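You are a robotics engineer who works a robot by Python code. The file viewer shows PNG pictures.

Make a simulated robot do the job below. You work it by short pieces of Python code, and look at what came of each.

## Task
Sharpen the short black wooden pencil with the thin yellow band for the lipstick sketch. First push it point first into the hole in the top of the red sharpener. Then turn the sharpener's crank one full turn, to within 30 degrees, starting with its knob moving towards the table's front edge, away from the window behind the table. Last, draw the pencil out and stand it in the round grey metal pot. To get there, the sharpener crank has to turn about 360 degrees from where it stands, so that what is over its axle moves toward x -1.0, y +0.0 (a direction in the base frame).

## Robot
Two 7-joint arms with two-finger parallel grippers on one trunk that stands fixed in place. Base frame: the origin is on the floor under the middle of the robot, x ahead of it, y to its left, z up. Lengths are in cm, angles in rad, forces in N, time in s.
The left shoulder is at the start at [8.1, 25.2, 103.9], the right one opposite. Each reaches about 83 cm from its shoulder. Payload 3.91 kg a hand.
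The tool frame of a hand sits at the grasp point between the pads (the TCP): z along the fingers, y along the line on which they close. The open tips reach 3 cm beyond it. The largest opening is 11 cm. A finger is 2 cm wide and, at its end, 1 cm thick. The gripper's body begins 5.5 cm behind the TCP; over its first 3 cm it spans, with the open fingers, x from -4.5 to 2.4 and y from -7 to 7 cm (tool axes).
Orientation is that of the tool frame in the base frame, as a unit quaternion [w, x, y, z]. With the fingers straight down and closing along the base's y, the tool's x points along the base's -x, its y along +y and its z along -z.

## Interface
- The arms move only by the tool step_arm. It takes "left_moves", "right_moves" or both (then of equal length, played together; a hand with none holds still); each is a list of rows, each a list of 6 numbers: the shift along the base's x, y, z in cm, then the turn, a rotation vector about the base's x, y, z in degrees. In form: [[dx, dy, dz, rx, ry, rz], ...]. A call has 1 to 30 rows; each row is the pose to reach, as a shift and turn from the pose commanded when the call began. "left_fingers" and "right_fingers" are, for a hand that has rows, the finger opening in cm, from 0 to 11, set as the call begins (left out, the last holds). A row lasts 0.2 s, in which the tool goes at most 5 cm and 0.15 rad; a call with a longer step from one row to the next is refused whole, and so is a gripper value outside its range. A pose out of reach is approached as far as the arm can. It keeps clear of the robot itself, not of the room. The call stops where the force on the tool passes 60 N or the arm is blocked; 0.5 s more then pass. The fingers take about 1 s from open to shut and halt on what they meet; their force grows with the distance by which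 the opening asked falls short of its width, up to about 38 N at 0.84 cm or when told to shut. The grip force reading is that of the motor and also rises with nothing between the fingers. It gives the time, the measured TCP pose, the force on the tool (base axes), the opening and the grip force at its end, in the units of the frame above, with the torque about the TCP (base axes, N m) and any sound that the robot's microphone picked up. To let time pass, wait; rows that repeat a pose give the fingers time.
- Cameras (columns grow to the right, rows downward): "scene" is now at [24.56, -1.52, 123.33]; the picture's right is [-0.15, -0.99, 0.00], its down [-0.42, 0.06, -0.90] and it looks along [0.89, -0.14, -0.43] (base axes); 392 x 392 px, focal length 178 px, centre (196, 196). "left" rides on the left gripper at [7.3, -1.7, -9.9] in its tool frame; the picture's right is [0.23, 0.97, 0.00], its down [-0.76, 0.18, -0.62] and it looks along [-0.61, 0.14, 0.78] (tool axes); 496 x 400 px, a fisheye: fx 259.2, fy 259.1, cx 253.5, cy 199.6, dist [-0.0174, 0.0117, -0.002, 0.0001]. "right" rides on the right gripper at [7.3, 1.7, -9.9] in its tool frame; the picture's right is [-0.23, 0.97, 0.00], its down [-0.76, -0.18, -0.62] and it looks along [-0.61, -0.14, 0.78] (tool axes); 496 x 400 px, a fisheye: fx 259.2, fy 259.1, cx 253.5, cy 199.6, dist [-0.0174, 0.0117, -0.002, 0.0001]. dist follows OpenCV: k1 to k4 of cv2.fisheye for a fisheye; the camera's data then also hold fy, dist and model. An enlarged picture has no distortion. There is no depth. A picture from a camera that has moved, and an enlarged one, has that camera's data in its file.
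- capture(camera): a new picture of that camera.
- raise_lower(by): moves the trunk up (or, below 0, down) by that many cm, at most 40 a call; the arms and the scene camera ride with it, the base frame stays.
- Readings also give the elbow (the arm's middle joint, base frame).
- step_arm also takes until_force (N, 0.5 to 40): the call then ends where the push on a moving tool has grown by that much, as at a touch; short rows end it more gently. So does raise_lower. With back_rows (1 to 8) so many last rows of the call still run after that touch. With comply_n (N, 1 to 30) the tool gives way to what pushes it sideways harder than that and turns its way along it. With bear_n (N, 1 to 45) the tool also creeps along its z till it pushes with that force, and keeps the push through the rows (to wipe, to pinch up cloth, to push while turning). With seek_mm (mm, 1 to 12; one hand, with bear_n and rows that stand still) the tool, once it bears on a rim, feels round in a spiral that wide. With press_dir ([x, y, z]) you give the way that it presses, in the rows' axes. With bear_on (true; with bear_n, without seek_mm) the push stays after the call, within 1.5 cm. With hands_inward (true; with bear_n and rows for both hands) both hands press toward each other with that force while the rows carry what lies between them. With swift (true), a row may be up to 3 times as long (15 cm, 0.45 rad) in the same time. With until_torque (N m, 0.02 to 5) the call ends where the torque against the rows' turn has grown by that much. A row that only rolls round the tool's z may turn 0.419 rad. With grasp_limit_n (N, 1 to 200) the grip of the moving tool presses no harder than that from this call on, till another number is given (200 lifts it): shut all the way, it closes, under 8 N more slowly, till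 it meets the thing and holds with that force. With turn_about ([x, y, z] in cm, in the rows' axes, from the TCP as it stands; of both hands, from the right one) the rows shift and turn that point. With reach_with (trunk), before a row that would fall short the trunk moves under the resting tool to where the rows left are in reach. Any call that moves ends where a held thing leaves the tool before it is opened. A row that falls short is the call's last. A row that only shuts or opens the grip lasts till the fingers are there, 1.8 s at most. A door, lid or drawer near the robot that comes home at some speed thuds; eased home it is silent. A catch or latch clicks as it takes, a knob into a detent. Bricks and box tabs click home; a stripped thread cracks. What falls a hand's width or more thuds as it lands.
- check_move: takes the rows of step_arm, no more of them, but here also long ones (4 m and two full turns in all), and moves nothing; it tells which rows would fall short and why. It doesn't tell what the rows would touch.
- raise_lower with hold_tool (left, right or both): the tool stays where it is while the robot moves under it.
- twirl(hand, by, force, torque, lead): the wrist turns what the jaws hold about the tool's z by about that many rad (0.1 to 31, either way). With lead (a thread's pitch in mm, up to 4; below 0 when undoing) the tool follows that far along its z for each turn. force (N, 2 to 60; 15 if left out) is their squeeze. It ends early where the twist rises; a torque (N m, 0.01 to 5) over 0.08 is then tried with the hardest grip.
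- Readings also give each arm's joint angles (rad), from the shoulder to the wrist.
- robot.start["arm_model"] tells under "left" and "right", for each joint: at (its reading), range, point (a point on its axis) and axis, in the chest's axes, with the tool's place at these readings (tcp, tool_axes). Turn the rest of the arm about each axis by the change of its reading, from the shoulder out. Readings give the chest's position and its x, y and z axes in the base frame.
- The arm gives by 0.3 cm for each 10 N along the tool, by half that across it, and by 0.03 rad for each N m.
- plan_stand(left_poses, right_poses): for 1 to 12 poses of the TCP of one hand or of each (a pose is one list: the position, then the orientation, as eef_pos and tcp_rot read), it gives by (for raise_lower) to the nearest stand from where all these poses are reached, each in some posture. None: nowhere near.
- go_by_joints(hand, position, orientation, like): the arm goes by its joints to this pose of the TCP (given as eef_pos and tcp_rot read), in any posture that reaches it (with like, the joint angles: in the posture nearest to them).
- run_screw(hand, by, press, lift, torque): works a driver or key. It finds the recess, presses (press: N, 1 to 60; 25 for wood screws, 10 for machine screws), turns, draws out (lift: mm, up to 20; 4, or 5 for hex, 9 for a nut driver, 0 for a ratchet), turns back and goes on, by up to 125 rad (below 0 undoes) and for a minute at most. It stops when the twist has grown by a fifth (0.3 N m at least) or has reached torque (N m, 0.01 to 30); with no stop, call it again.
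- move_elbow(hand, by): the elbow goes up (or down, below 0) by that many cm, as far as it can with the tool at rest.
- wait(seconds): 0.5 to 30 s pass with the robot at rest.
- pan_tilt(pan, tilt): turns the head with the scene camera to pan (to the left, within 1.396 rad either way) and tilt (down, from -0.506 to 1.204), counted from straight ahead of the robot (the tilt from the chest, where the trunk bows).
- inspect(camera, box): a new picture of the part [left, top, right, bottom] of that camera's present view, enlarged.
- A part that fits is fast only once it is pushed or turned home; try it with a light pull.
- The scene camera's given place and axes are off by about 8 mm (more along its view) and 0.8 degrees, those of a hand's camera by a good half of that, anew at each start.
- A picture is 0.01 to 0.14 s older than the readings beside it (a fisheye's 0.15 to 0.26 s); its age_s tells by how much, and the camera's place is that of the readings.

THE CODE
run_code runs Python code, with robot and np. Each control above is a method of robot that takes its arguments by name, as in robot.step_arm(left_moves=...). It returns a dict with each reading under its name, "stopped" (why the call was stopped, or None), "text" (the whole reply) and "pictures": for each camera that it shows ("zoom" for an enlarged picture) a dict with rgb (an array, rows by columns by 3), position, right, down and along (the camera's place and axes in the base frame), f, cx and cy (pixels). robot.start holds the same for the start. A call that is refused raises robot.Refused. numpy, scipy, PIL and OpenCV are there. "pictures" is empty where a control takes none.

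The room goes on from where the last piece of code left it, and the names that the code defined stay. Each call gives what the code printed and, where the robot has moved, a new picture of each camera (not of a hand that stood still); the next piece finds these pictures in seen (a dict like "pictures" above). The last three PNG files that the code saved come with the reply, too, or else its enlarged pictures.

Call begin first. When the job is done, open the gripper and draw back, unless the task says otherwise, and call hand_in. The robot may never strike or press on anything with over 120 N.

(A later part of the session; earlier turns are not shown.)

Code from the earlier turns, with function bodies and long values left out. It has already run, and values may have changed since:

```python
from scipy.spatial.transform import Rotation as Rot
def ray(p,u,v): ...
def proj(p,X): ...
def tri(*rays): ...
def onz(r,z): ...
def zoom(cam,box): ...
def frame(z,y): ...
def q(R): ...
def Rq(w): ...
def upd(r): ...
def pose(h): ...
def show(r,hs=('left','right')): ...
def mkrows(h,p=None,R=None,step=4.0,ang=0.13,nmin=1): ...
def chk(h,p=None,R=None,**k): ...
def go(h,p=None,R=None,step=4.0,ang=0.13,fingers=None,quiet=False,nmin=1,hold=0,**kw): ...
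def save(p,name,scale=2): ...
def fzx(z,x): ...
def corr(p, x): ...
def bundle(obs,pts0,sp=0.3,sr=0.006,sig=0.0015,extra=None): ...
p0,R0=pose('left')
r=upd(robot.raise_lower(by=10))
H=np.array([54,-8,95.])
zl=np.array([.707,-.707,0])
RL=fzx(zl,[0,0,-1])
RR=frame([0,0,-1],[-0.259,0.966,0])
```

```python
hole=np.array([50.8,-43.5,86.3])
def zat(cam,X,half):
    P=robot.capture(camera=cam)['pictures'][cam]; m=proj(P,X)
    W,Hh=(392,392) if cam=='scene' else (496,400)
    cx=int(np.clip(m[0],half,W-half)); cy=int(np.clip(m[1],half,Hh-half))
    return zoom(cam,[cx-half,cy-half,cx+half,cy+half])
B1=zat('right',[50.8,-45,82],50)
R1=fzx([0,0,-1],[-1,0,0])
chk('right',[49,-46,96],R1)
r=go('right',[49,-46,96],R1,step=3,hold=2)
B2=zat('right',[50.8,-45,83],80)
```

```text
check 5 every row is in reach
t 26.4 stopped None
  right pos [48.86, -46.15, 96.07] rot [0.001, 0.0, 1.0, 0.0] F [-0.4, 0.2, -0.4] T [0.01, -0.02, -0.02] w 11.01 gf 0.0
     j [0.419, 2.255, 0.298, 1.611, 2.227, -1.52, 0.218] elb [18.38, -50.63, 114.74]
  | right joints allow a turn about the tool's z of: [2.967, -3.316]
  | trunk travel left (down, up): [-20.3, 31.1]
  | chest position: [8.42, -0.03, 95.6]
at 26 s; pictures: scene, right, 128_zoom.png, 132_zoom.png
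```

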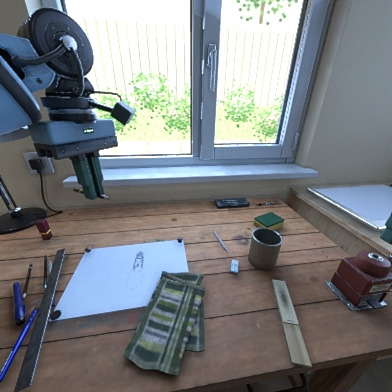

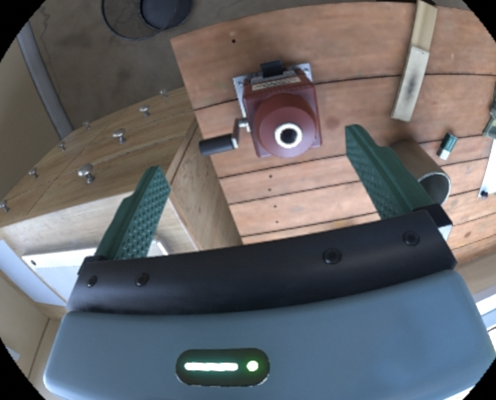

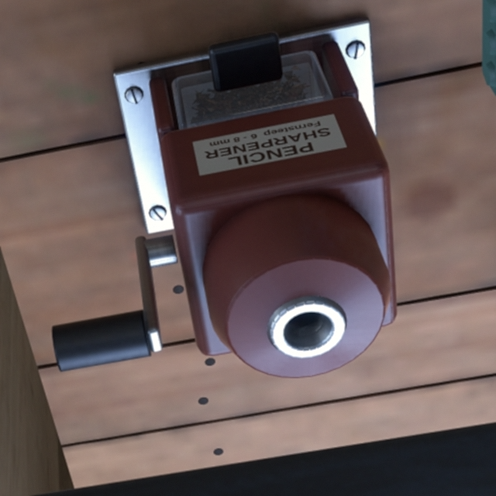

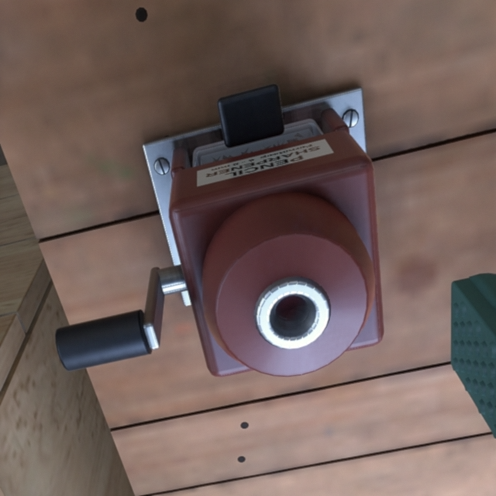

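```python
Pfull2=robot.capture(camera='right')['pictures']['right']
R2=fzx([0,0,-1],[0,-1,0])
chk('right',[50.5,-53,96],R2)
r=go('right',[50.5,-53,96],R2,step=3,hold=2)
Pfull3=robot.capture(camera='right')['pictures']['right']
B3=zat('right',[50.8,-46,83],70)
```

```text
check 13 every row is in reach
t 29.4 stopped None
  right pos [50.44, -52.9, 96.06] rot [-0.001, 0.709, -0.705, 0.001] F [0.6, -0.8, 0.5] T [0.03, -0.02, -0.03] w 11.01 gf 0.1
     j [0.244, 2.103, 0.536, 1.381, 2.035, -1.693, -1.484] elb [20.12, -52.96, 109.53]
  | right joints allow a turn about the tool's z of: [4.712, -1.571]
  | trunk travel left (down, up): [-20.3, 31.1]
  | chest position: [8.44, -0.03, 95.6]
at 29 s; pictures: scene, right, 139_zoom.png
```

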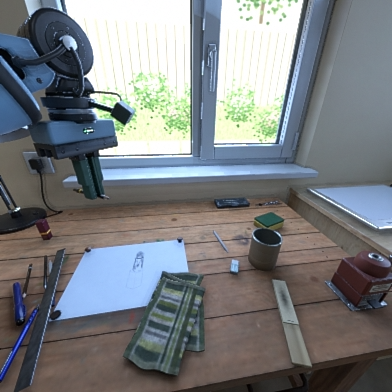

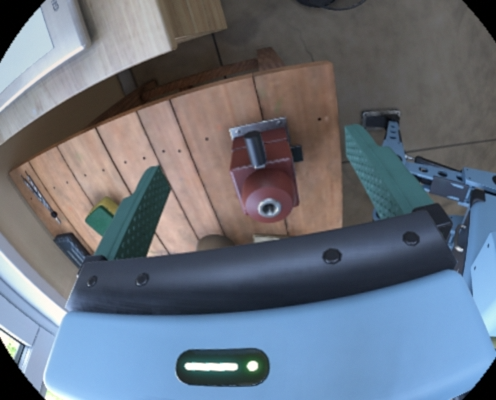

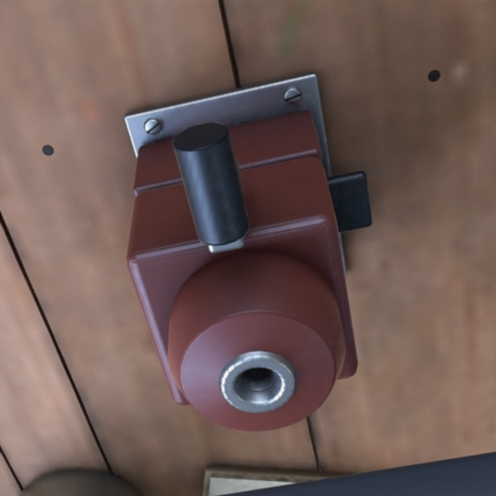

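```python
R3=fzx([0,0,-1],[-0.8,-0.6,0])
r=go('right',[44,-53,93],R3,step=3,hold=2)
Pfull4=robot.capture(camera='right')['pictures']['right']
B4=zat('right',[50.8,-46,82],70)
R4=fzx([0,0,-1],[0,1,0])
chk('right',[51,-41,96],R4)
r=go('right',[48,-48,97],fzx([0,0,-1],[-1,0,0]),step=3,quiet=True)
r=go('right',[51,-41,96],R4,step=3,hold=2)
Pfull5=robot.capture(camera='right')['pictures']['right']
B5=zat('right',[50.8,-45,83],75)
```

```text
t 31.6 stopped None
  right pos [44.12, -53.15, 92.9] rot [-0.001, -0.312, 0.95, -0.002] F [0.9, -0.2, 0.0] T [0.03, -0.01, -0.01] w 11.01 gf 0.1
     j [0.588, 1.916, 0.297, 1.674, 1.936, -1.728, -0.438] elb [13.92, -56.17, 105.94]
  | right joints allow a turn about the tool's z of: [3.84, -2.618]
  | trunk travel left (down, up): [-20.3, 31.1]
  | chest position: [8.46, -0.03, 95.59]
check 17 every row is in reach
t 36.1 stopped None
  right pos [51.03, -40.85, 95.87] rot [0.003, 0.707, 0.707, 0.002] F [-0.5, 0.0, 0.3] T [0.0, 0.01, 0.01] w 11.01 gf 0.0
     j [0.318, 2.33, 0.415, 1.625, 2.269, -1.482, 1.897] elb [21.0, -48.48, 115.36]
  | right joints allow a turn about the tool's z of: [1.222, -5.061]
  | trunk travel left (down, up): [-20.3, 31.1]
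  | chest position: [8.57, 0.05, 95.42]
at 36 s; pictures: scene, right, 144_zoom.png, 150_zoom.png
```

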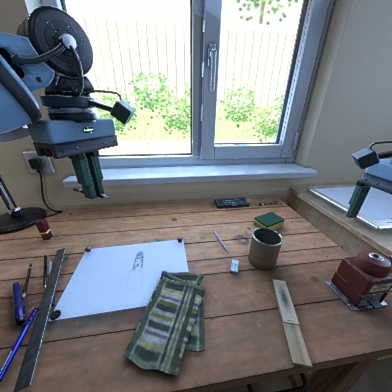

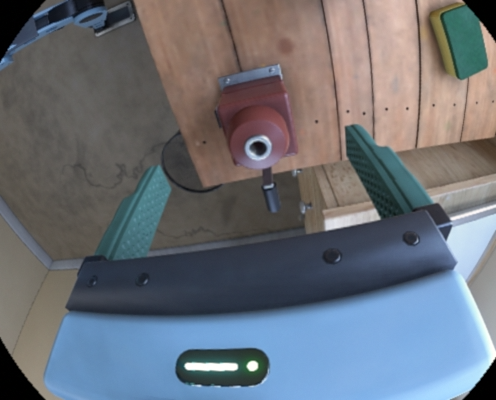

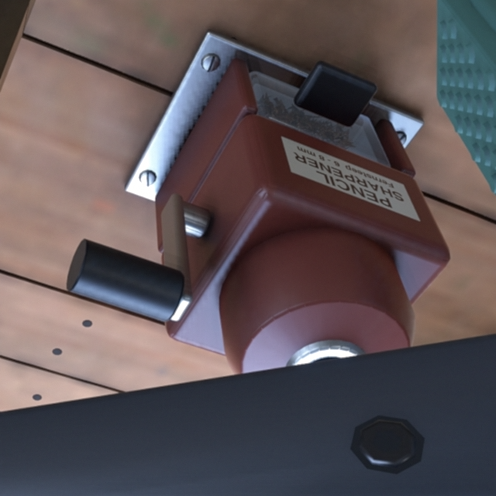

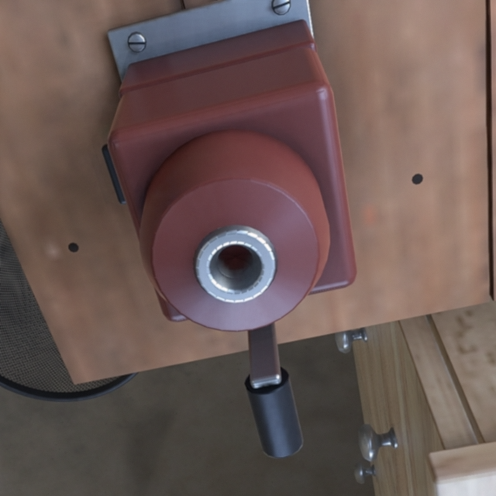

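```python
obsR=[(B1,'sfl',(355,49)),(B2,'sfl',(351,118)),(B5,'sfl',(137,42)),
(B1,'sfr',(134,94)),(B2,'sfr',(162,165)),(B3,'sfr',(292,95)),(B4,'sfr',(210,62)),
(B1,'sbr',(158,212)),(B3,'sbr',(153,126)),(B4,'sbr',(148,178)),
(B2,'d0',(141,14)),(B3,'d0',(433,75)),(B5,'d0',(73,247)),
(B1,'d1',(178,289)),(B3,'d1',(47,150)),(B5,'d1',(417,179)),
(B1,'hole',(307,329)),(B2,'hole',(293,315)),(B3,'hole',(257,382)),(B5,'hole',(235,266)),
(B3,'kend',(201,137)),(B4,'kend',(76,265)),(B1,'kend',(56,348)),(B2,'kend',(60,349)),
(B1,'ktop',(155,341)),(B2,'ktop',(151,336)),(B4,'ktop',(181,309)),(B5,'ktop',(266,381)),(B3,'ktop',(226,247)),
(B1,'axle',(162,251)),(B2,'axle',(173,280)),(B4,'axle',(195,221))]
init={n:tri(*[ray(p,*uv) for p,m,uv in obsR if m==n])[0] for n in dict.fromkeys(o[1] for o in obsR)}
for n in init: print(n,tri(*[ray(p,*uv) for p,m,uv in obsR if m==n]))
xr,PR,s=bundle(obsR,init,sig=0.002); print(s.fun[6:].round(1))
```

```text
sfl (array([ 48.24, -39.29,  74.55]), [0.17, 0.06, 0.21])
sfr (array([ 48.3 , -47.5 ,  74.59]), [0.03, 0.13, 0.06, 0.07])
sbr (array([ 53.83, -47.47,  74.57]), [0.03, 0.03, 0.06])
d0 (array([ 42.84, -46.82,  73.79]), [0.13, 0.12, 0.16])
d1 (array([ 58.27, -47.21,  73.93]), [0.11, 0.09, 0.17])
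hole (array([ 50.93, -43.4 ,  85.98]), [0.12, 0.03, 0.08, 0.2])
kend (array([ 50.89, -51.26,  85.12]), [0.08, 0.09, 0.08, 0.13])
ktop (array([ 50.93, -48.03,  85.41]), [0.06, 0.09, 0.12, 0.21, 0.06])
axle (array([ 50.71, -47.43,  81.33]), [0.06, 0.02, 0.05])
mount [0.109 0.102 0.143] [-0.023  0.033  0.042] sd [0.048 0.193 0.237] [0.132 0.095 0.138] cost 18.57
sfl [ 48.35 -39.29  74.84] [0.05 0.05 0.36]
sfr [ 48.31 -47.4   74.89] [0.05 0.04 0.35]
sbr [ 53.69 -47.42  74.97] [0.08 0.06 0.37]
d0 [ 43.   -46.79  74.23] [0.06 0.04 0.36]
d1 [ 58.17 -47.16  74.29] [0.06 0.05 0.36]
hole [ 50.94 -43.37  86.2 ] [0.03 0.03 0.32]
kend [ 50.86 -51.14  85.33] [0.04 0.03 0.32]
ktop [ 50.94 -47.95  85.61] [0.03 0.03 0.32]
axle [ 50.81 -47.31  81.45] [0.08 0.04 0.34]
[ 0.9 -0.7  0.3 -0.3  0.9  0.7 -0.3 -0.4 -0.5  0.2 -0.6  1.3 -0.1 -0.8
 -0.5  0.1 -0.3  1.1 -0.3 -0.8  0.3 -1.1 -0.8  0.3  1.   0.7  0.3 -0.7
 -0.2  0.2  0.2  0.4  0.1 -1.2 -0.6 -1.6 -0.8  1.7  1.4  0.6 -0.1  0.9
 -0.4 -1.  -0.7  0.7  0.3  0.   0.1 -0.5  0.4 -0.7  0.2 -1.2  0.8  1.5
 -1.1  1.1  0.4  0.8  0.2 -1.  -0.8  0.2]
at 36 s; pictures: none, as the robot has not moved
```

```python
r=go('right',[48,-38,102],fzx([0,0,-1],[-1,0,0]),step=3,hold=1)
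def multi(h,wps,step=8,ang=0.3):
    p0,R0=pose(h); rows=[]; pp,RR_=p0,R0
    for p,R in wps:
        p=np.array(p,float); rv=(R*RR_.inv()).as_rotvec(); n=max(1,int(np.ceil(np.linalg.norm(p-pp)/step)),int(np.ceil(np.linalg.norm(rv)/ang)))
        for i in range(1,n+1):
            Ri=Rot.from_rotvec(rv*i/n)*RR_; pi=pp+(p-pp)*i/n
            rows.append(list(map(float,np.r_[pi-p0,np.degrees((Ri*R0.inv()).as_rotvec())])))
        pp,RR_=p,R
    return rows
for H in ([54,-4,96],[58,-4,96],[50,0,96]):
  for tilt in (20,40):
    for az in (45,70):
        H=np.array(H,float);t=np.radians(tilt);aa=np.radians(az)
        hdir=np.array([np.cos(aa),np.sin(aa),0]); d=np.sin(t)*hdir+np.cos(t)*np.array([0,0,-1.])
        w=np.array([.7,-.7,0]); zl=w-d*(w@d); zl/=np.linalg.norm(zl)
        RL=fzx(zl,d); RR=fzx(d,[-1,0,0])
        tl=robot.check_move(left_moves=multi('left',[(H-2.6*zl,RL),(H-10*zl,RL)]))['text']
        tr=robot.check_move(right_moves=multi('right',[(H-13*d,RR),(H-5.8*d,RR)]))['text']
        print(H,tilt,az,zl,'| L',tl[:90],'| R',tr[:90])
```

```text
t 39.1 stopped None
  right pos [48.08, -38.1, 102.0] rot [0.002, 0.0, 1.0, 0.0] F [-0.1, -0.8, 0.0] T [0.01, -0.03, 0.01] w 11.01 gf 0.2
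     j [0.293, 2.239, 0.735, 1.635, 2.208, -1.742, 0.49] elb [20.68, -50.16, 113.96]
  | right joints allow a turn about the tool's z of: [2.793, -3.665]
  | trunk travel left (down, up): [-20.3, 31.1]
  | chest position: [8.58, 0.04, 95.42]
[54. -4. 96.] 20 45 [ 0.707 -0.707  0.   ] | L left hand would fall short: row 9, 10 (row 9: joint 5 at its end (1 is at the shoulder); s | R right hand would fall short: row 4, 5 (row 4: joint 2 at its end (1 is at the shoulder); s
[54. -4. 96.] 20 70 [ 0.732 -0.668 -0.137] | L every row is in reach | R right hand would fall short: row 4, 5 (row 4: joint 2 at its end (1 is at the shoulder); s
[54. -4. 96.] 40 45 [ 0.707 -0.707  0.   ] | L left hand would fall short: row 8, 9, 10 (row 8: joint 5 at its end (1 is at the shoulder) | R every row is in reach
[54. -4. 96.] 40 70 [ 0.797 -0.564 -0.216] | L every row is in reach | R every row is in reach
[58. -4. 96.] 20 45 [ 0.707 -0.707  0.   ] | L every row is in reach | R right hand would fall short: row 4, 5, 6 (row 4: joint 2 at its end (1 is at the shoulder)
[58. -4. 96.] 20 70 [ 0.732 -0.668 -0.137] | L every row is in reach | R right hand would fall short: row 3, 4, 5 (row 3: joint 2 at its end (1 is at the shoulder)
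[58. -4. 96.] 40 45 [ 0.707 -0.707  0.   ] | L left hand would fall short: row 8, 9 (row 8: joint 5 at its end (1 is at the shoulder); sh | R every row is in reach
[58. -4. 96.] 40 70 [ 0.797 -0.564 -0.216] | L every row is in reach | R every row is in reach
[50.  0. 96.] 20 45 [ 0.707 -0.707  0.   ] | L left hand would fall short: row 10 (row 10: joint 4, 5 at its end (1 is at the shoulder);  | R right hand would fall short: row 4, 5, 6 (row 4: joint 2 at its end (1 is at the shoulder)
[50.  0. 96.] 20 70 [ 0.732 -0.668 -0.137] | L left hand would fall short: row 9 (row 9: joint 4 at its end (1 is at the shoulder); short | R right hand would fall short: row 4, 5, 6 (row 4: joint 2 at its end (1 is at the shoulder)
[50.  0. 96.] 40 45 [ 0.707 -0.707  0.   ] | L left hand would fall short: row 9, 10 (row 9: joint 5 at its end (1 is at the shoulder); s | R every row is in reach
[50.  0. 96.] 40 70 [ 0.797 -0.564 -0.216] | L left hand would fall short: row 10 (row 10: joint 4 at its end (1 is at the shoulder); sho | R every row is in reach
at 39 s; pictures: scene, right
```

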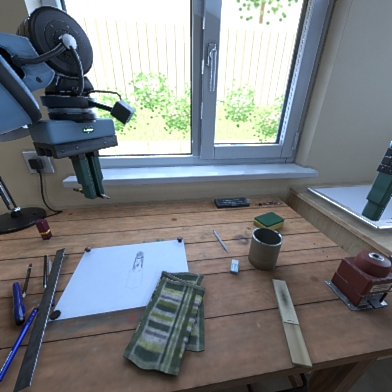

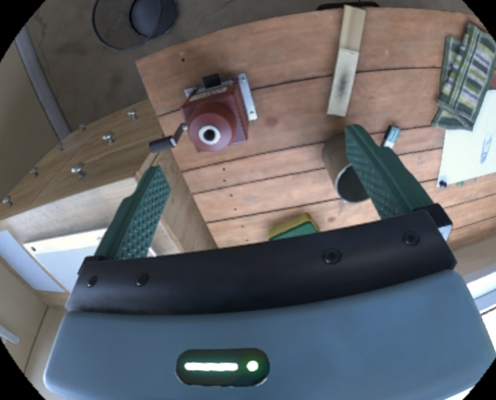

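```python
H=np.array([58,-4,96.]);t=np.radians(40);aa=np.radians(70)
hdir=np.array([np.cos(aa),np.sin(aa),0]); d=np.sin(t)*hdir+np.cos(t)*np.array([0,0,-1.])
w=np.array([.7,-.7,0]); zl=w-d*(w@d); zl/=np.linalg.norm(zl)
RL=fzx(zl,d); RR=fzx(d,-zl)
chk('left',H-2.6*zl,RL,ang=0.1)
r=go('left',H-2.6*zl,RL,ang=0.1,step=3,hold=2)
print(robot.check_move(right_moves=multi('right',[(H-15*d,RR),(H-5.8*d,RR)]))['text'])
A10=zoom('left',[170,80,340,250])
S5=zat('scene',H,40)
```

```text
check 25 every row is in reach
t 44.7 stopped None
  left pos [56.08, -2.56, 96.57] rot [0.627, 0.468, 0.622, 0.017] F [0.4, -0.6, -0.3] T [-0.02, 0.02, -0.02] w 0.64 gf 29.2
     j [2.601, 0.506, -1.73, 2.15, -2.716, 0.969, -2.206] elb [38.6, 38.78, 104.37]
  | left joints allow a turn about the tool's z of: [1.222, -6.283]
  | trunk travel left (down, up): [-20.3, 31.1]
  | chest position: [8.48, -0.01, 95.7]
every row is in reach
at 45 s; pictures: scene, left, 181_zoom.png, 183_zoom.png
```

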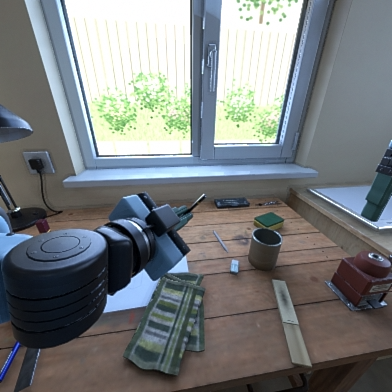

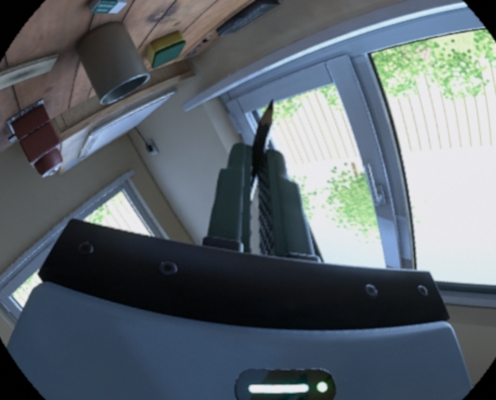

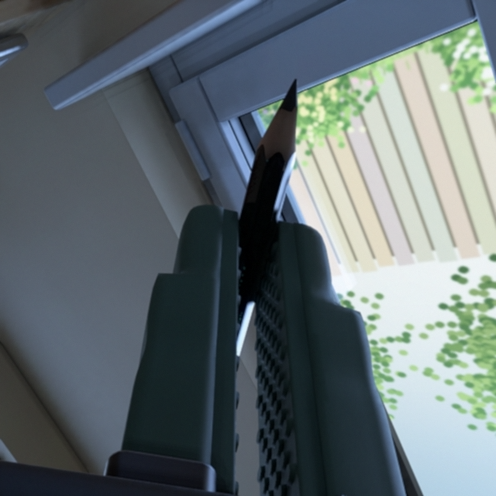

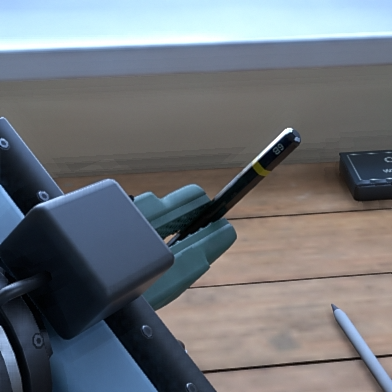

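```python
pL,RLm=pose('left'); d=RLm.apply([1,0,0]); zl=RLm.apply([0,0,1]); H=pL+2.7*zl; RR=fzx(d,-zl)
print(H,d)
r=go('right',H-19*d,RR,ang=0.1,step=3,fingers=4,hold=1)
Z1=zat('right',H-3*d,60)
r=go('right',H-12.5*d,RR,step=1.5,hold=2)
Z2=zat('right',H-3*d,70)
for Z in (Z1,Z2): print(proj(corr(Z,xr),H-5.8*d),proj(corr(Z,xr),H),proj(corr(Z,xr),H+4*d))
```

```text
[58.23  -4.088 95.996] [ 0.225  0.604 -0.765]
t 47.4 stopped None
  right pos [53.81, -15.49, 110.65] rot [0.001, 0.318, 0.883, 0.345] F [0.9, 0.0, 0.2] T [0.01, 0.03, 0.01] w 4.02 gf 0.0
     j [0.002, 2.402, 1.222, 1.536, 2.505, -1.237, 1.464] elb [27.31, -45.8, 114.09]
  | right joints allow a turn about the tool's z of: [1.745, -4.712]
  | trunk travel left (down, up): [-20.3, 31.1]
  | chest position: [8.52, -0.11, 95.3]
t 48.9 stopped None
  right pos [55.29, -11.66, 105.58] rot [0.005, 0.316, 0.886, 0.339] F [0.3, 1.0, 0.5] T [0.01, -0.01, -0.03] w 4.02 gf 0.0
     j [-0.119, 2.442, 1.258, 1.618, 2.395, -1.101, 1.529] elb [30.17, -44.15, 112.76]
  | right joints allow a turn about the tool's z of: [1.745, -4.712]
  | trunk travel left (down, up): [-20.3, 31.1]
  | chest position: [8.48, 0.08, 95.77]
[244.169 308.409] [244.716 248.019] [244.999 216.868]
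[241.737 321.688] [241.925 233.224] [242.015 190.808]
at 49 s; pictures: scene, right, 187_zoom.png, 190_zoom.png
```

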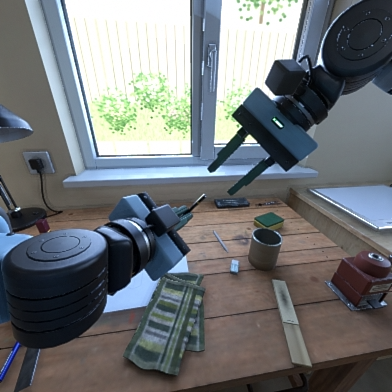

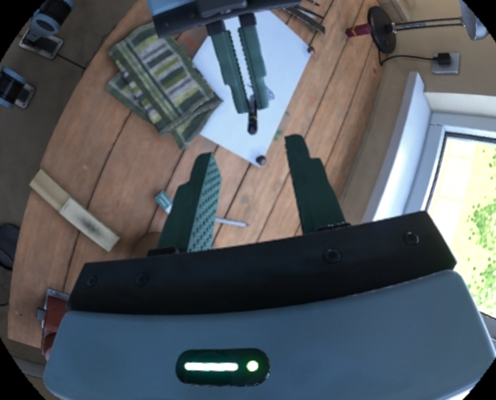

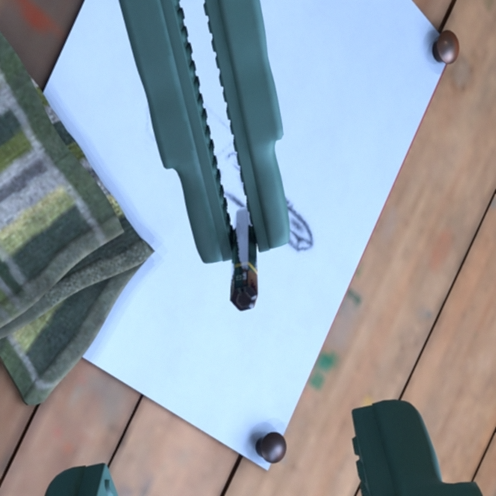

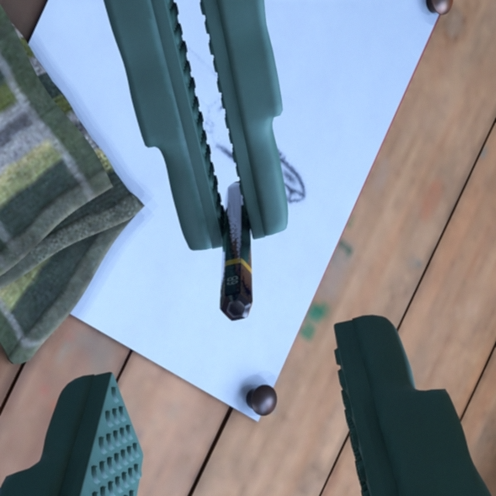

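```python
RR90=RR*Rot.from_rotvec([0,0,-np.pi/2])
chk('right',H-12.5*d,RR90)
r=go('right',H-12.5*d,RR90,hold=2)
Z3=zat('right',H-2*d,55)
print(proj(corr(Z3,xr),H-5.8*d),proj(corr(Z3,xr),H),proj(corr(Z3,xr),H+4*d))
```

```text
check 13 every row is in reach
t 52.2 stopped None
  right pos [55.64, -11.67, 105.57] rot [0.244, -0.397, 0.851, 0.242] F [-0.4, 0.3, 0.1] T [0.03, 0.01, 0.03] w 4.02 gf 0.1
     j [-0.311, 2.416, 1.532, 1.611, 2.217, -1.213, 0.077] elb [32.48, -45.11, 109.0]
  | right joints allow a turn about the tool's z of: [3.316, -3.142]
  | trunk travel left (down, up): [-20.3, 31.1]
  | chest position: [8.5, 0.07, 95.75]
[243.761 343.592] [243.239 231.916] [242.99  178.458]
at 52 s; pictures: scene, right, 195_zoom.png
```

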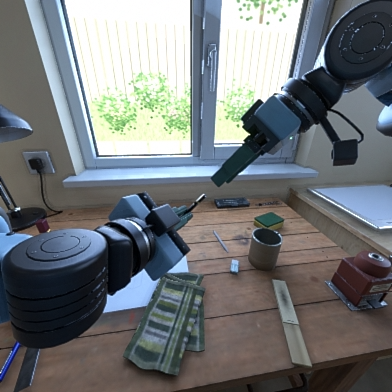

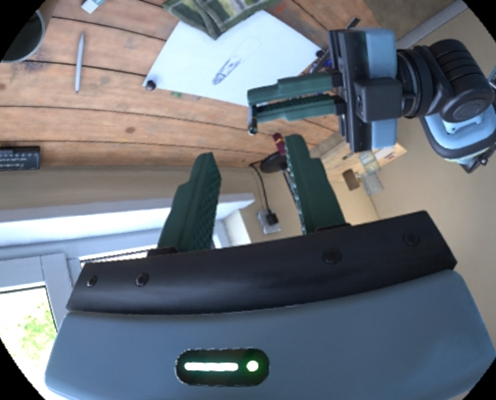

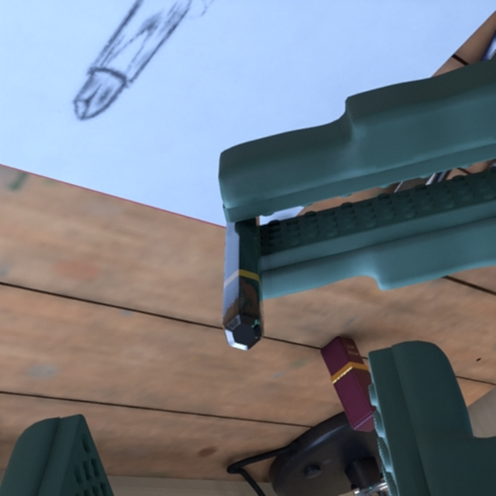

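```python
E,res=tri(ray(corr(Z1,xr),244,298),ray(corr(Z2,xr),236,308),ray(corr(Z3,xr),243,334)); print(E,res,RLm.inv().apply(E-pL))
E2,res=tri(ray(Z1,244,298),ray(Z2,236,308),ray(Z3,243,334)); print(E2,res,RLm.inv().apply(E2-pL))
r=go('right',H-12.5*d,RR,hold=1,fingers=3)
r=go('right',H-9.5*d,RR,step=1,hold=2)
Z4=zat('right',H-4*d,70)
S6=zat('scene',H-4*d,35)
```

```text
[ 56.97  -7.26 100.05] [0.05, 0.1, 0.1] [-5.299 -0.02   2.63 ]
[57.   -7.11 99.72] [0.12, 0.14, 0.23] [-4.949 -0.12   2.639]
t 55.2 stopped None
  right pos [55.33, -11.56, 105.49] rot [0.002, 0.318, 0.884, 0.342] F [0.0, 0.1, -0.8] T [0.0, 0.02, 0.02] w 2.99 gf 0.0
     j [-0.122, 2.44, 1.264, 1.616, 2.396, -1.101, 1.534] elb [30.26, -44.6, 112.78]
  | right joints allow a turn about the tool's z of: [1.745, -4.712]
  | trunk travel left (down, up): [-20.3, 31.1]
  | chest position: [8.5, 0.08, 95.73]
t 56.3 stopped None
  right pos [56.35, -9.83, 103.3] rot [0.004, 0.321, 0.883, 0.342] F [0.1, -0.7, -0.3] T [0.02, 0.03, -0.03] w 2.99 gf 0.0
     j [-0.152, 2.471, 1.241, 1.641, 2.37, -1.026, 1.555] elb [31.07, -43.56, 112.57]
  | right joints allow a turn about the tool's z of: [1.571, -4.712]
  | trunk travel left (down, up): [-20.3, 31.1]
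  | chest position: [8.5, 0.07, 95.73]
at 56 s; pictures: scene, right, 200_zoom.png, 202_zoom.png
```

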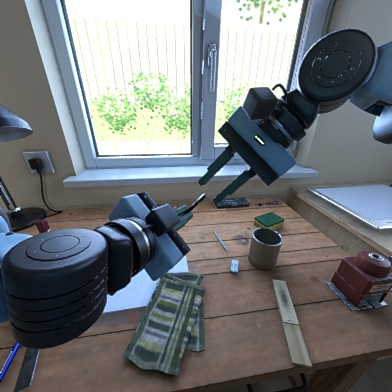

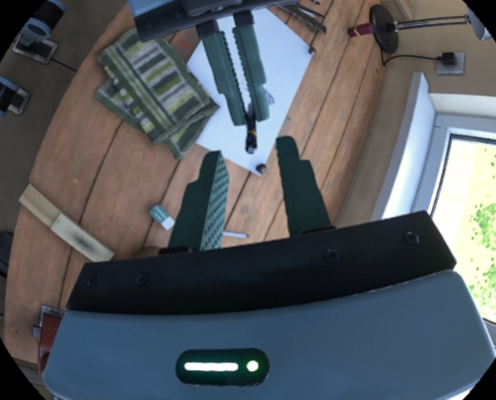

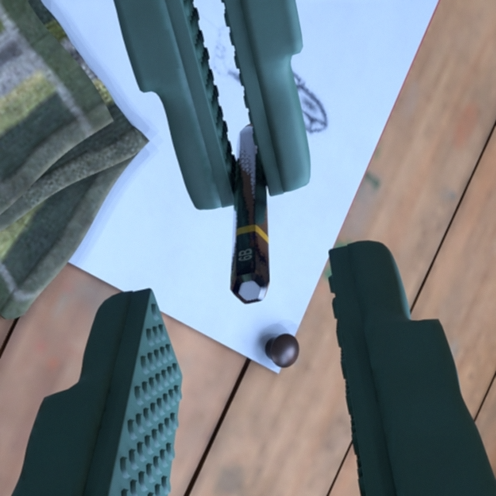

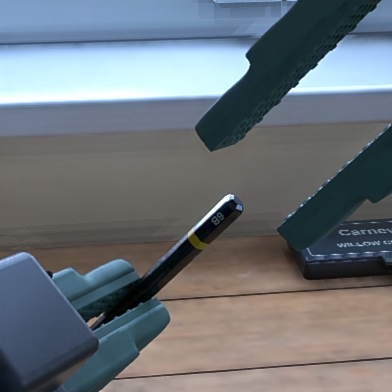

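```python
def settle(h,p,R=None,tol=0.06,n=3):
    for i in range(n):
        p0,R0=pose(h)
        ea=0 if R is None else (R*R0.inv()).magnitude()
        if np.linalg.norm(p0-p)<tol and ea<0.006: break
        go(h,p,R,quiet=True,hold=2)
    p0,R0=pose(h); print('settled',p0,'err',(p0-p).round(2),'' if R is None else np.degrees((R0*R.inv()).as_rotvec()).round(2))
pL,RLm=pose('left'); H=pL+RLm.apply([0,0,2.63]); 
r=go('right',H-5.8*d,RR,step=0.6,hold=2,until_force=4)
settle('right',H-5.8*d,RR)
pR,RRm=pose('right'); print('H in right',RRm.inv().apply(H-pR))
Z5=zat('right',H-3*d,70)
S7=zat('scene',H-3*d,35)
```

```text
t 58.3 stopped None
  right pos [56.6, -7.66, 100.46] rot [0.002, 0.319, 0.883, 0.345] F [-0.3, -0.2, -0.3] T [0.0, -0.02, -0.01] w 2.99 gf 0.0
     j [-0.19, 2.512, 1.218, 1.669, 2.342, -0.939, 1.574] elb [32.58, -42.32, 112.0]
  | right joints allow a turn about the tool's z of: [1.571, -4.712]
  | trunk travel left (down, up): [-20.3, 31.1]
  | chest position: [8.51, 0.06, 95.73]
settled [ 56.97  -7.55 100.37] err [ 0.11  0.01 -0.1 ] [ 0.14  0.04 -0.37]
H in right [ 0.117 -0.025  5.694]
at 61 s; pictures: scene, right, 209_zoom.png, 211_zoom.png
```

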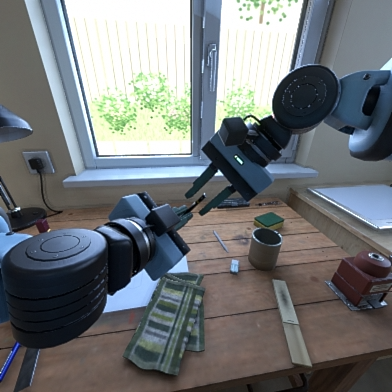

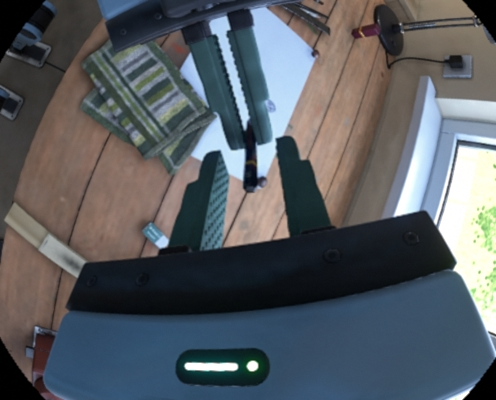

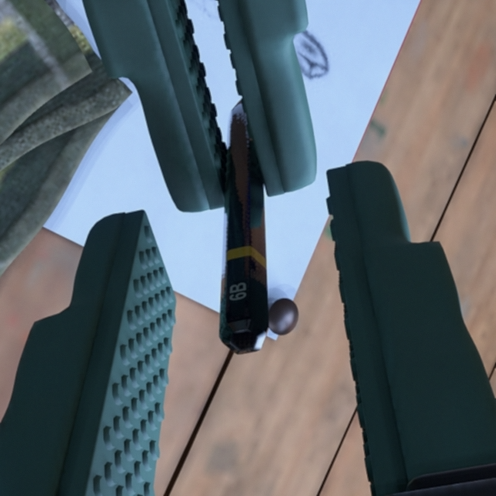

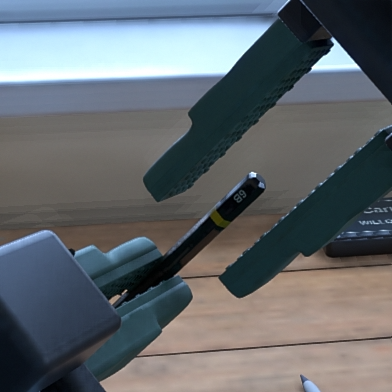

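```python
Z6=[[0,0,0,0,0,0]]
r=upd(robot.step_arm(right_moves=Z6*3,right_fingers=1.3)); show(r)
r=upd(robot.step_arm(right_moves=Z6*6,right_fingers=0,grasp_limit_n=30)); show(r)
Z7=zat('right',H-3*d,70)
S8=zat('scene',H-3*d,35)
```

```text
t 61.5 stopped None
  left pos [56.08, -2.56, 96.59] rot [0.626, 0.468, 0.623, 0.017] F [-0.3, -0.9, -0.6] T [-0.01, 0.01, -0.01] w 0.64 gf 29.3
     j [2.601, 0.506, -1.728, 2.152, -2.714, 0.97, -2.206] elb [38.6, 38.73, 104.54]
  right pos [56.97, -7.51, 100.36] rot [0.004, 0.321, 0.883, 0.343] F [0.0, -0.1, -0.5] T [0.0, 0.01, -0.01] w 1.31 gf 0.1
     j [-0.192, 2.52, 1.216, 1.658, 2.342, -0.939, 1.576] elb [32.48, -42.17, 111.87]
  | right joints allow a turn about the tool's z of: [1.396, -4.712]
  | trunk travel left (down, up): [-20.3, 31.1]
  | chest position: [8.5, 0.07, 95.73]
t 63.3 stopped None
  left pos [56.08, -2.56, 96.6] rot [0.627, 0.466, 0.624, 0.018] F [0.0, -0.3, 1.4] T [0.04, -0.04, 0.04] w 0.64 gf 29.5
     j [2.601, 0.506, -1.728, 2.152, -2.714, 0.97, -2.206] elb [38.6, 38.73, 104.54]
  right pos [56.95, -7.53, 100.34] rot [0.003, 0.32, 0.884, 0.342] F [-0.2, -1.2, -0.4] T [-0.01, 0.02, -0.01] w 0.71 gf 28.1
     j [-0.192, 2.52, 1.216, 1.658, 2.342, -0.941, 1.576] elb [32.48, -42.17, 111.87]
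  | right joints allow a turn about the tool's z of: [1.396, -4.712]
  | trunk travel left (down, up): [-20.3, 31.1]
  | chest position: [8.5, 0.07, 95.73]
at 63 s; pictures: scene, right, 216_zoom.png, 218_zoom.png
```

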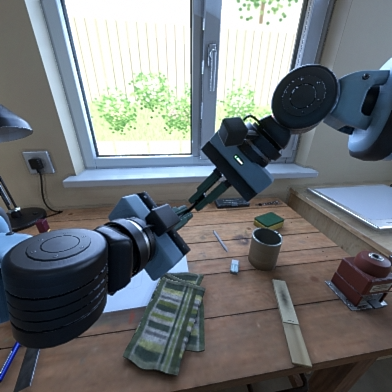

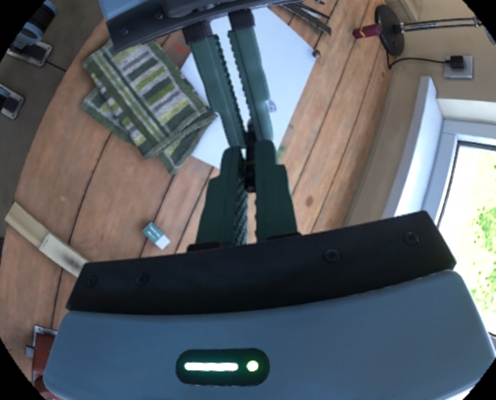

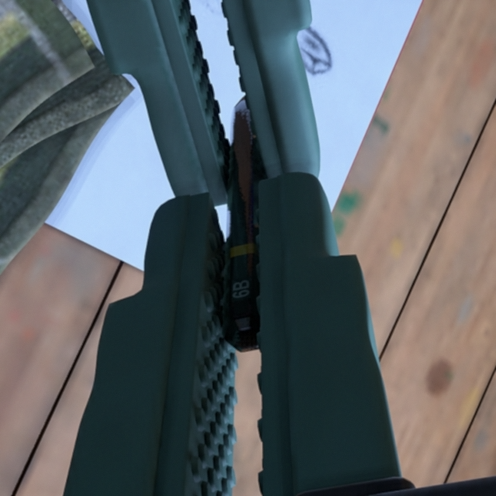

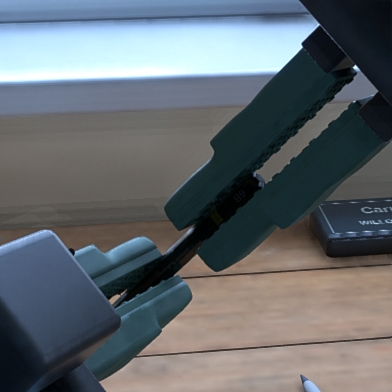

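```python
r=upd(robot.step_arm(left_moves=Z6*4,left_fingers=4)); show(r)
pL,RLm=pose('left')
r=go('left',pL-5*zl,step=1.25)
pL,RLm=pose('left')
chk('left',pL+[0,14,3])
r=go('left',pL+[0,14,3],step=3,hold=1)
pR,RRm=pose('right')
Z8=zat('right',pR+RRm.apply([0,0,5]),70)
S9=zat('scene',pR+RRm.apply([0,0,5]),35)
```

```text
t 64.7 stopped None
  left pos [56.08, -2.56, 96.6] rot [0.626, 0.468, 0.623, 0.018] F [0.2, 0.8, -0.2] T [0.01, -0.01, 0.01] w 3.97 gf 0.0
     j [2.601, 0.506, -1.728, 2.152, -2.714, 0.97, -2.206] elb [38.6, 38.73, 104.54]
  right pos [56.96, -7.51, 100.34] rot [0.004, 0.32, 0.883, 0.343] F [-0.8, 0.6, -0.8] T [-0.01, -0.01, 0.02] w 0.71 gf 28.3
     j [-0.192, 2.52, 1.216, 1.658, 2.342, -0.941, 1.578] elb [32.48, -42.17, 111.87]
  | left joints allow a turn about the tool's z of: [1.222, -6.283]
  | trunk travel left (down, up): [-20.3, 31.1]
  | chest position: [8.5, 0.07, 95.73]
t 66.3 stopped None
  left pos [51.95, 0.27, 97.63] rot [0.627, 0.466, 0.624, 0.018] F [-1.3, -0.8, 0.3] T [0.03, -0.01, 0.01] w 3.97 gf 0.0
     j [2.608, 0.604, -1.662, 2.32, -2.663, 1.059, -2.231] elb [37.39, 41.81, 104.3]
  | left joints allow a turn about the tool's z of: [1.047, -6.283]
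  | trunk travel left (down, up): [-20.3, 31.1]
  | chest position: [8.58, 0.1, 95.49]
check 4 every row is in reach
t 67.8 stopped None
  left pos [52.02, 14.24, 100.63] rot [0.627, 0.466, 0.623, 0.019] F [-0.4, 0.0, -0.2] T [0.02, 0.0, -0.01] w 3.97 gf 0.2
     j [2.651, 1.11, -1.621, 2.407, -2.381, 0.745, -2.599] elb [26.23, 53.64, 101.31]
  | left joints allow a turn about the tool's z of: [0.524, -6.283]
  | trunk travel left (down, up): [-20.3, 31.1]
  | chest position: [8.42, -0.04, 95.91]
at 68 s; pictures: scene, left, 225_zoom.png, 227_zoom.png
```

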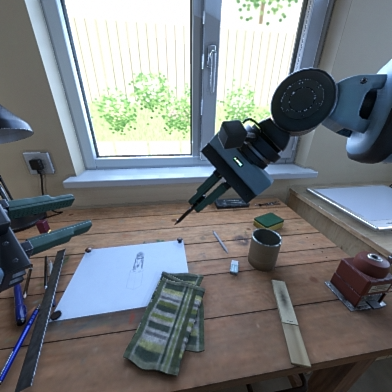

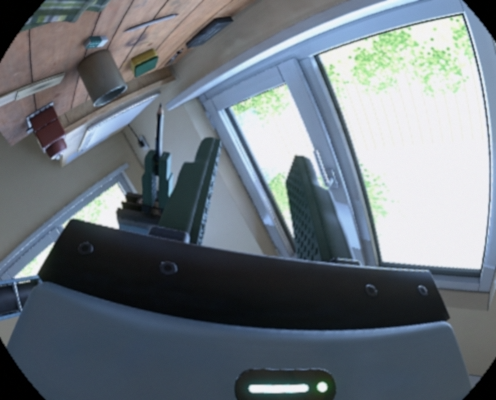

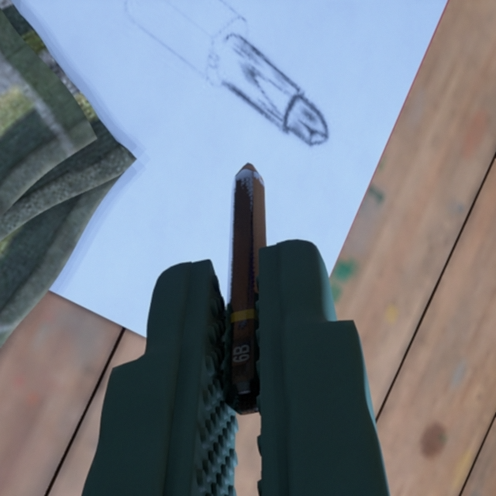

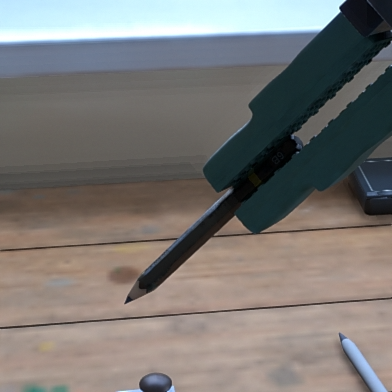

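```python
def intool(r_,p,R): 
    o,dd=r_; return R.inv().apply(o-p),R.inv().apply(dd)
for X in (corr(Z8,xr),Z8):
    rt=intool(ray(X,248,162),pR,RRm); print([onz(rt,z) for z in (9.3,9.8,10.3)])
pR1,RR1=pR.copy(),RRm
r=go('right',pR,RRm*Rot.from_rotvec([0,0,-np.pi/2]),hold=2)
pR2,RR2=pose('right')
S10=zat('scene',pR2+RR2.apply([0,0,5]),35)
for S,p_,R_ in ((S9,pR1,RR1),(S10,pR2,RR2)): print([proj(S,p_+R_.apply([0,0,z])).round(0) for z in (0,3,9.8)])
```

```text
[array([0.41, 0.13, 9.3 ]), array([0.23, 0.09, 9.8 ]), array([ 0.05,  0.04, 10.3 ])]
[array([0.6 , 0.05, 9.3 ]), array([0.42, 0.  , 9.8 ]), array([ 0.24, -0.05, 10.3 ])]
t 71.0 stopped None
  right pos [56.92, -7.5, 100.39] rot [0.246, -0.397, 0.851, 0.239] F [-0.1, 0.0, -0.8] T [0.02, 0.01, -0.01] w 0.71 gf 28.6
     j [-0.386, 2.484, 1.491, 1.663, 2.126, -1.073, 0.134] elb [34.69, -43.19, 107.72]
  | right joints allow a turn about the tool's z of: [2.967, -3.142]
  | trunk travel left (down, up): [-20.3, 31.1]
  | chest position: [8.54, -0.03, 95.63]
[array([292., 107.]), array([235., 164.]), array([121., 278.])]
[array([293., 105.]), array([235., 162.]), array([120., 277.])]
at 71 s; pictures: scene, right, 231_zoom.png
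```

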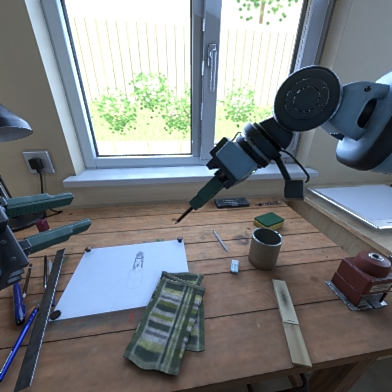

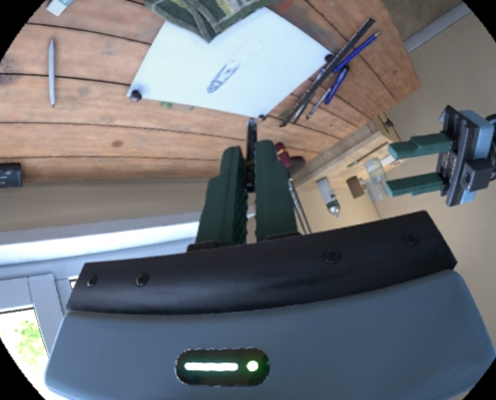

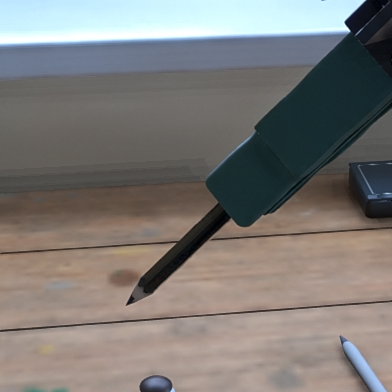

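```python
hole=np.array([50.95,-43.38,86.3]); Rd=fzx([0,0,-1],[-1,0,0])
chk('right',hole+[0,0,15],Rd)
r=go('right',hole+[0,0,15],Rd,step=2.5,ang=0.1,hold=1)
r=upd(robot.pan_tilt(pan=-0.95,tilt=0.5))
r=go('right',hole+[0,0,11.5],Rd,step=1,hold=2)
settle('right',hole+[0,0,11.5],Rd)
Z9=zat('right',hole+[0,0,2],45)
S11=zat('scene',hole+[0,0,2],33)
```

```text
check 10 every row is in reach
t 74.6 stopped None
  right pos [50.73, -43.4, 101.41] rot [-0.001, 0.0, 1.0, 0.002] F [0.7, -0.5, 0.3] T [-0.02, -0.04, 0.02] w 0.71 gf 28.2
     j [0.04, 2.138, 1.026, 1.457, 2.011, -1.895, 0.394] elb [23.2, -52.07, 109.37]
  | right joints allow a turn about the tool's z of: [2.967, -3.316]
  | trunk travel left (down, up): [-20.3, 31.1]
  | chest position: [8.47, 0.03, 95.48]
t 77.4 stopped None
  right pos [51.0, -43.44, 97.65] rot [0.001, 0.001, 1.0, -0.001] F [1.1, 0.6, 0.7] T [-0.02, -0.02, 0.01] w 0.71 gf 28.1
     j [0.042, 2.103, 0.946, 1.543, 1.995, -1.798, 0.41] elb [22.78, -52.51, 108.52]
  | right joints allow a turn about the tool's z of: [2.967, -3.491]
  | trunk travel left (down, up): [-20.3, 31.1]
  | chest position: [8.45, 0.02, 95.51]
settled [ 50.9  -43.37  97.82] err [-0.05  0.01  0.02] [ 0.   -0.11 -0.11]
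at 79 s; pictures: scene, right, 240_zoom.png, 242_zoom.png
```

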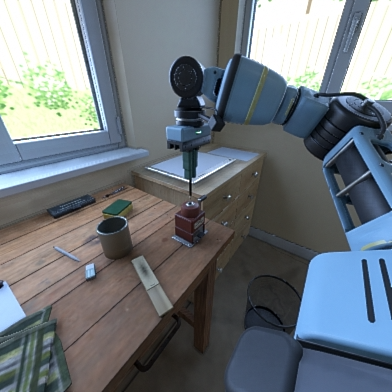

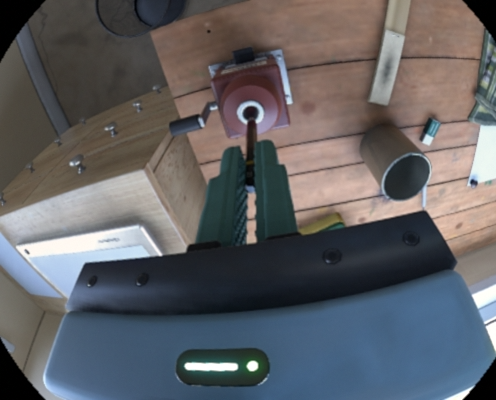

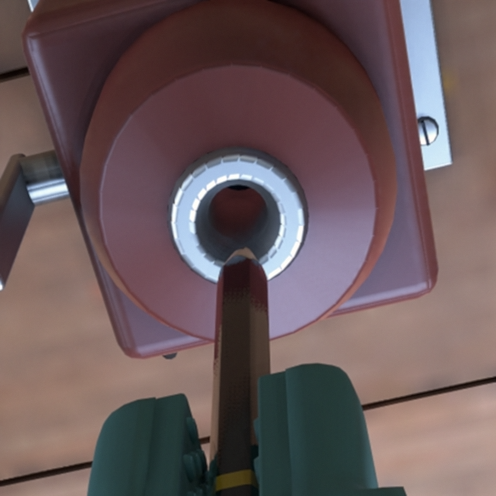

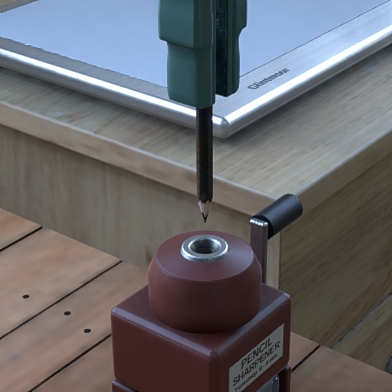

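```python
rows=[[0,0,-0.2*i,0,0,0] for i in range(1,18)]
r=upd(robot.step_arm(right_moves=rows,until_force=3)); show(r,('right',))
Z9=zat('right',hole+[0,0,2],45)
S11=zat('scene',hole+[0,0,2],33)
```

```text
t 82.6 stopped None
  right pos [51.07, -43.32, 94.33] rot [0.001, 0.001, 1.0, -0.001] F [-0.7, -0.3, -0.1] T [-0.01, -0.09, 0.0] w 0.71 gf 28.4
     j [0.017, 2.061, 0.918, 1.616, 1.963, -1.735, 0.433] elb [22.26, -53.33, 107.21]
  | right joints allow a turn about the tool's z of: [2.618, -3.491]
  | trunk travel left (down, up): [-20.3, 31.1]
  | chest position: [8.46, 0.01, 95.51]
at 83 s; pictures: scene, right, 246_zoom.png, 248_zoom.png
```

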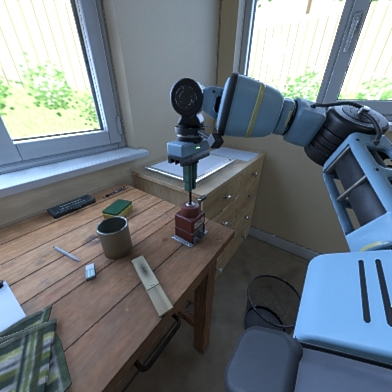

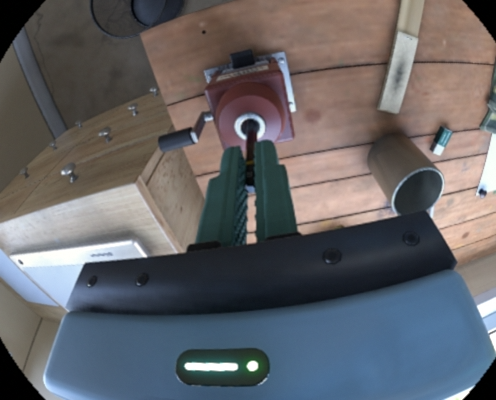

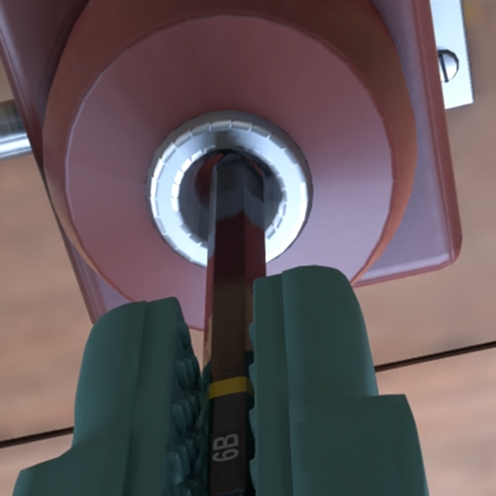

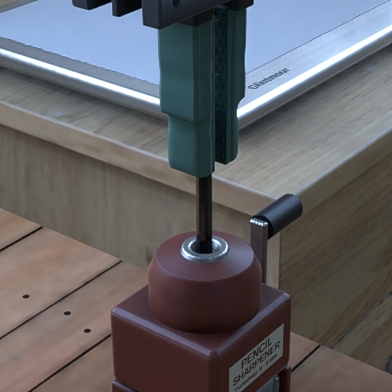

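```python
rows=[[-0.1,-0.05,-0.15*i,0,0,0] for i in range(1,28)]
r=upd(robot.step_arm(right_moves=rows,until_force=4)); show(r,('right',))
r=upd(robot.wait(seconds=0.6)); show(r,('right',))
Z9=zat('right',hole+[0,0,2],45)
S11=zat('scene',hole+[0,0,2],33)
```

```text
t 85.2 stopped stopped in row 11 (right hand): the force on the tool changed by as much as was asked; the commanded pose now lies on the row's line, as far along as the tool got
  right pos [50.92, -43.38, 93.13] rot [-0.002, 0.001, 1.0, -0.001] F [1.2, 0.0, 0.3] T [-0.04, -0.09, -0.01] w 0.71 gf 28.2
     j [0.007, 2.051, 0.904, 1.634, 1.955, -1.712, 0.438] elb [22.39, -53.5, 106.67]
  | right joints allow a turn about the tool's z of: [2.618, -3.491]
  | trunk travel left (down, up): [-20.2, 31.2]
  | chest position: [8.46, 0.02, 95.51]
  | stopped in row 11 (right hand): the force on the tool changed by as much as was asked; the commanded pose now lies on the row's line, as far along as the tool got
t 85.8 stopped None
  right pos [50.87, -43.38, 93.13] rot [0.0, 0.001, 1.0, -0.002] F [3.5, -1.5, 1.0] T [-0.07, -0.14, -0.01] w 0.71 gf 28.3
     j [0.009, 2.047, 0.904, 1.639, 1.951, -1.71, 0.442] elb [22.22, -53.73, 106.93]
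  | trunk travel left (down, up): [-20.2, 31.2]
  | chest position: [8.47, 0.02, 95.51]
at 86 s; pictures: scene, right, 253_zoom.png, 255_zoom.png
```

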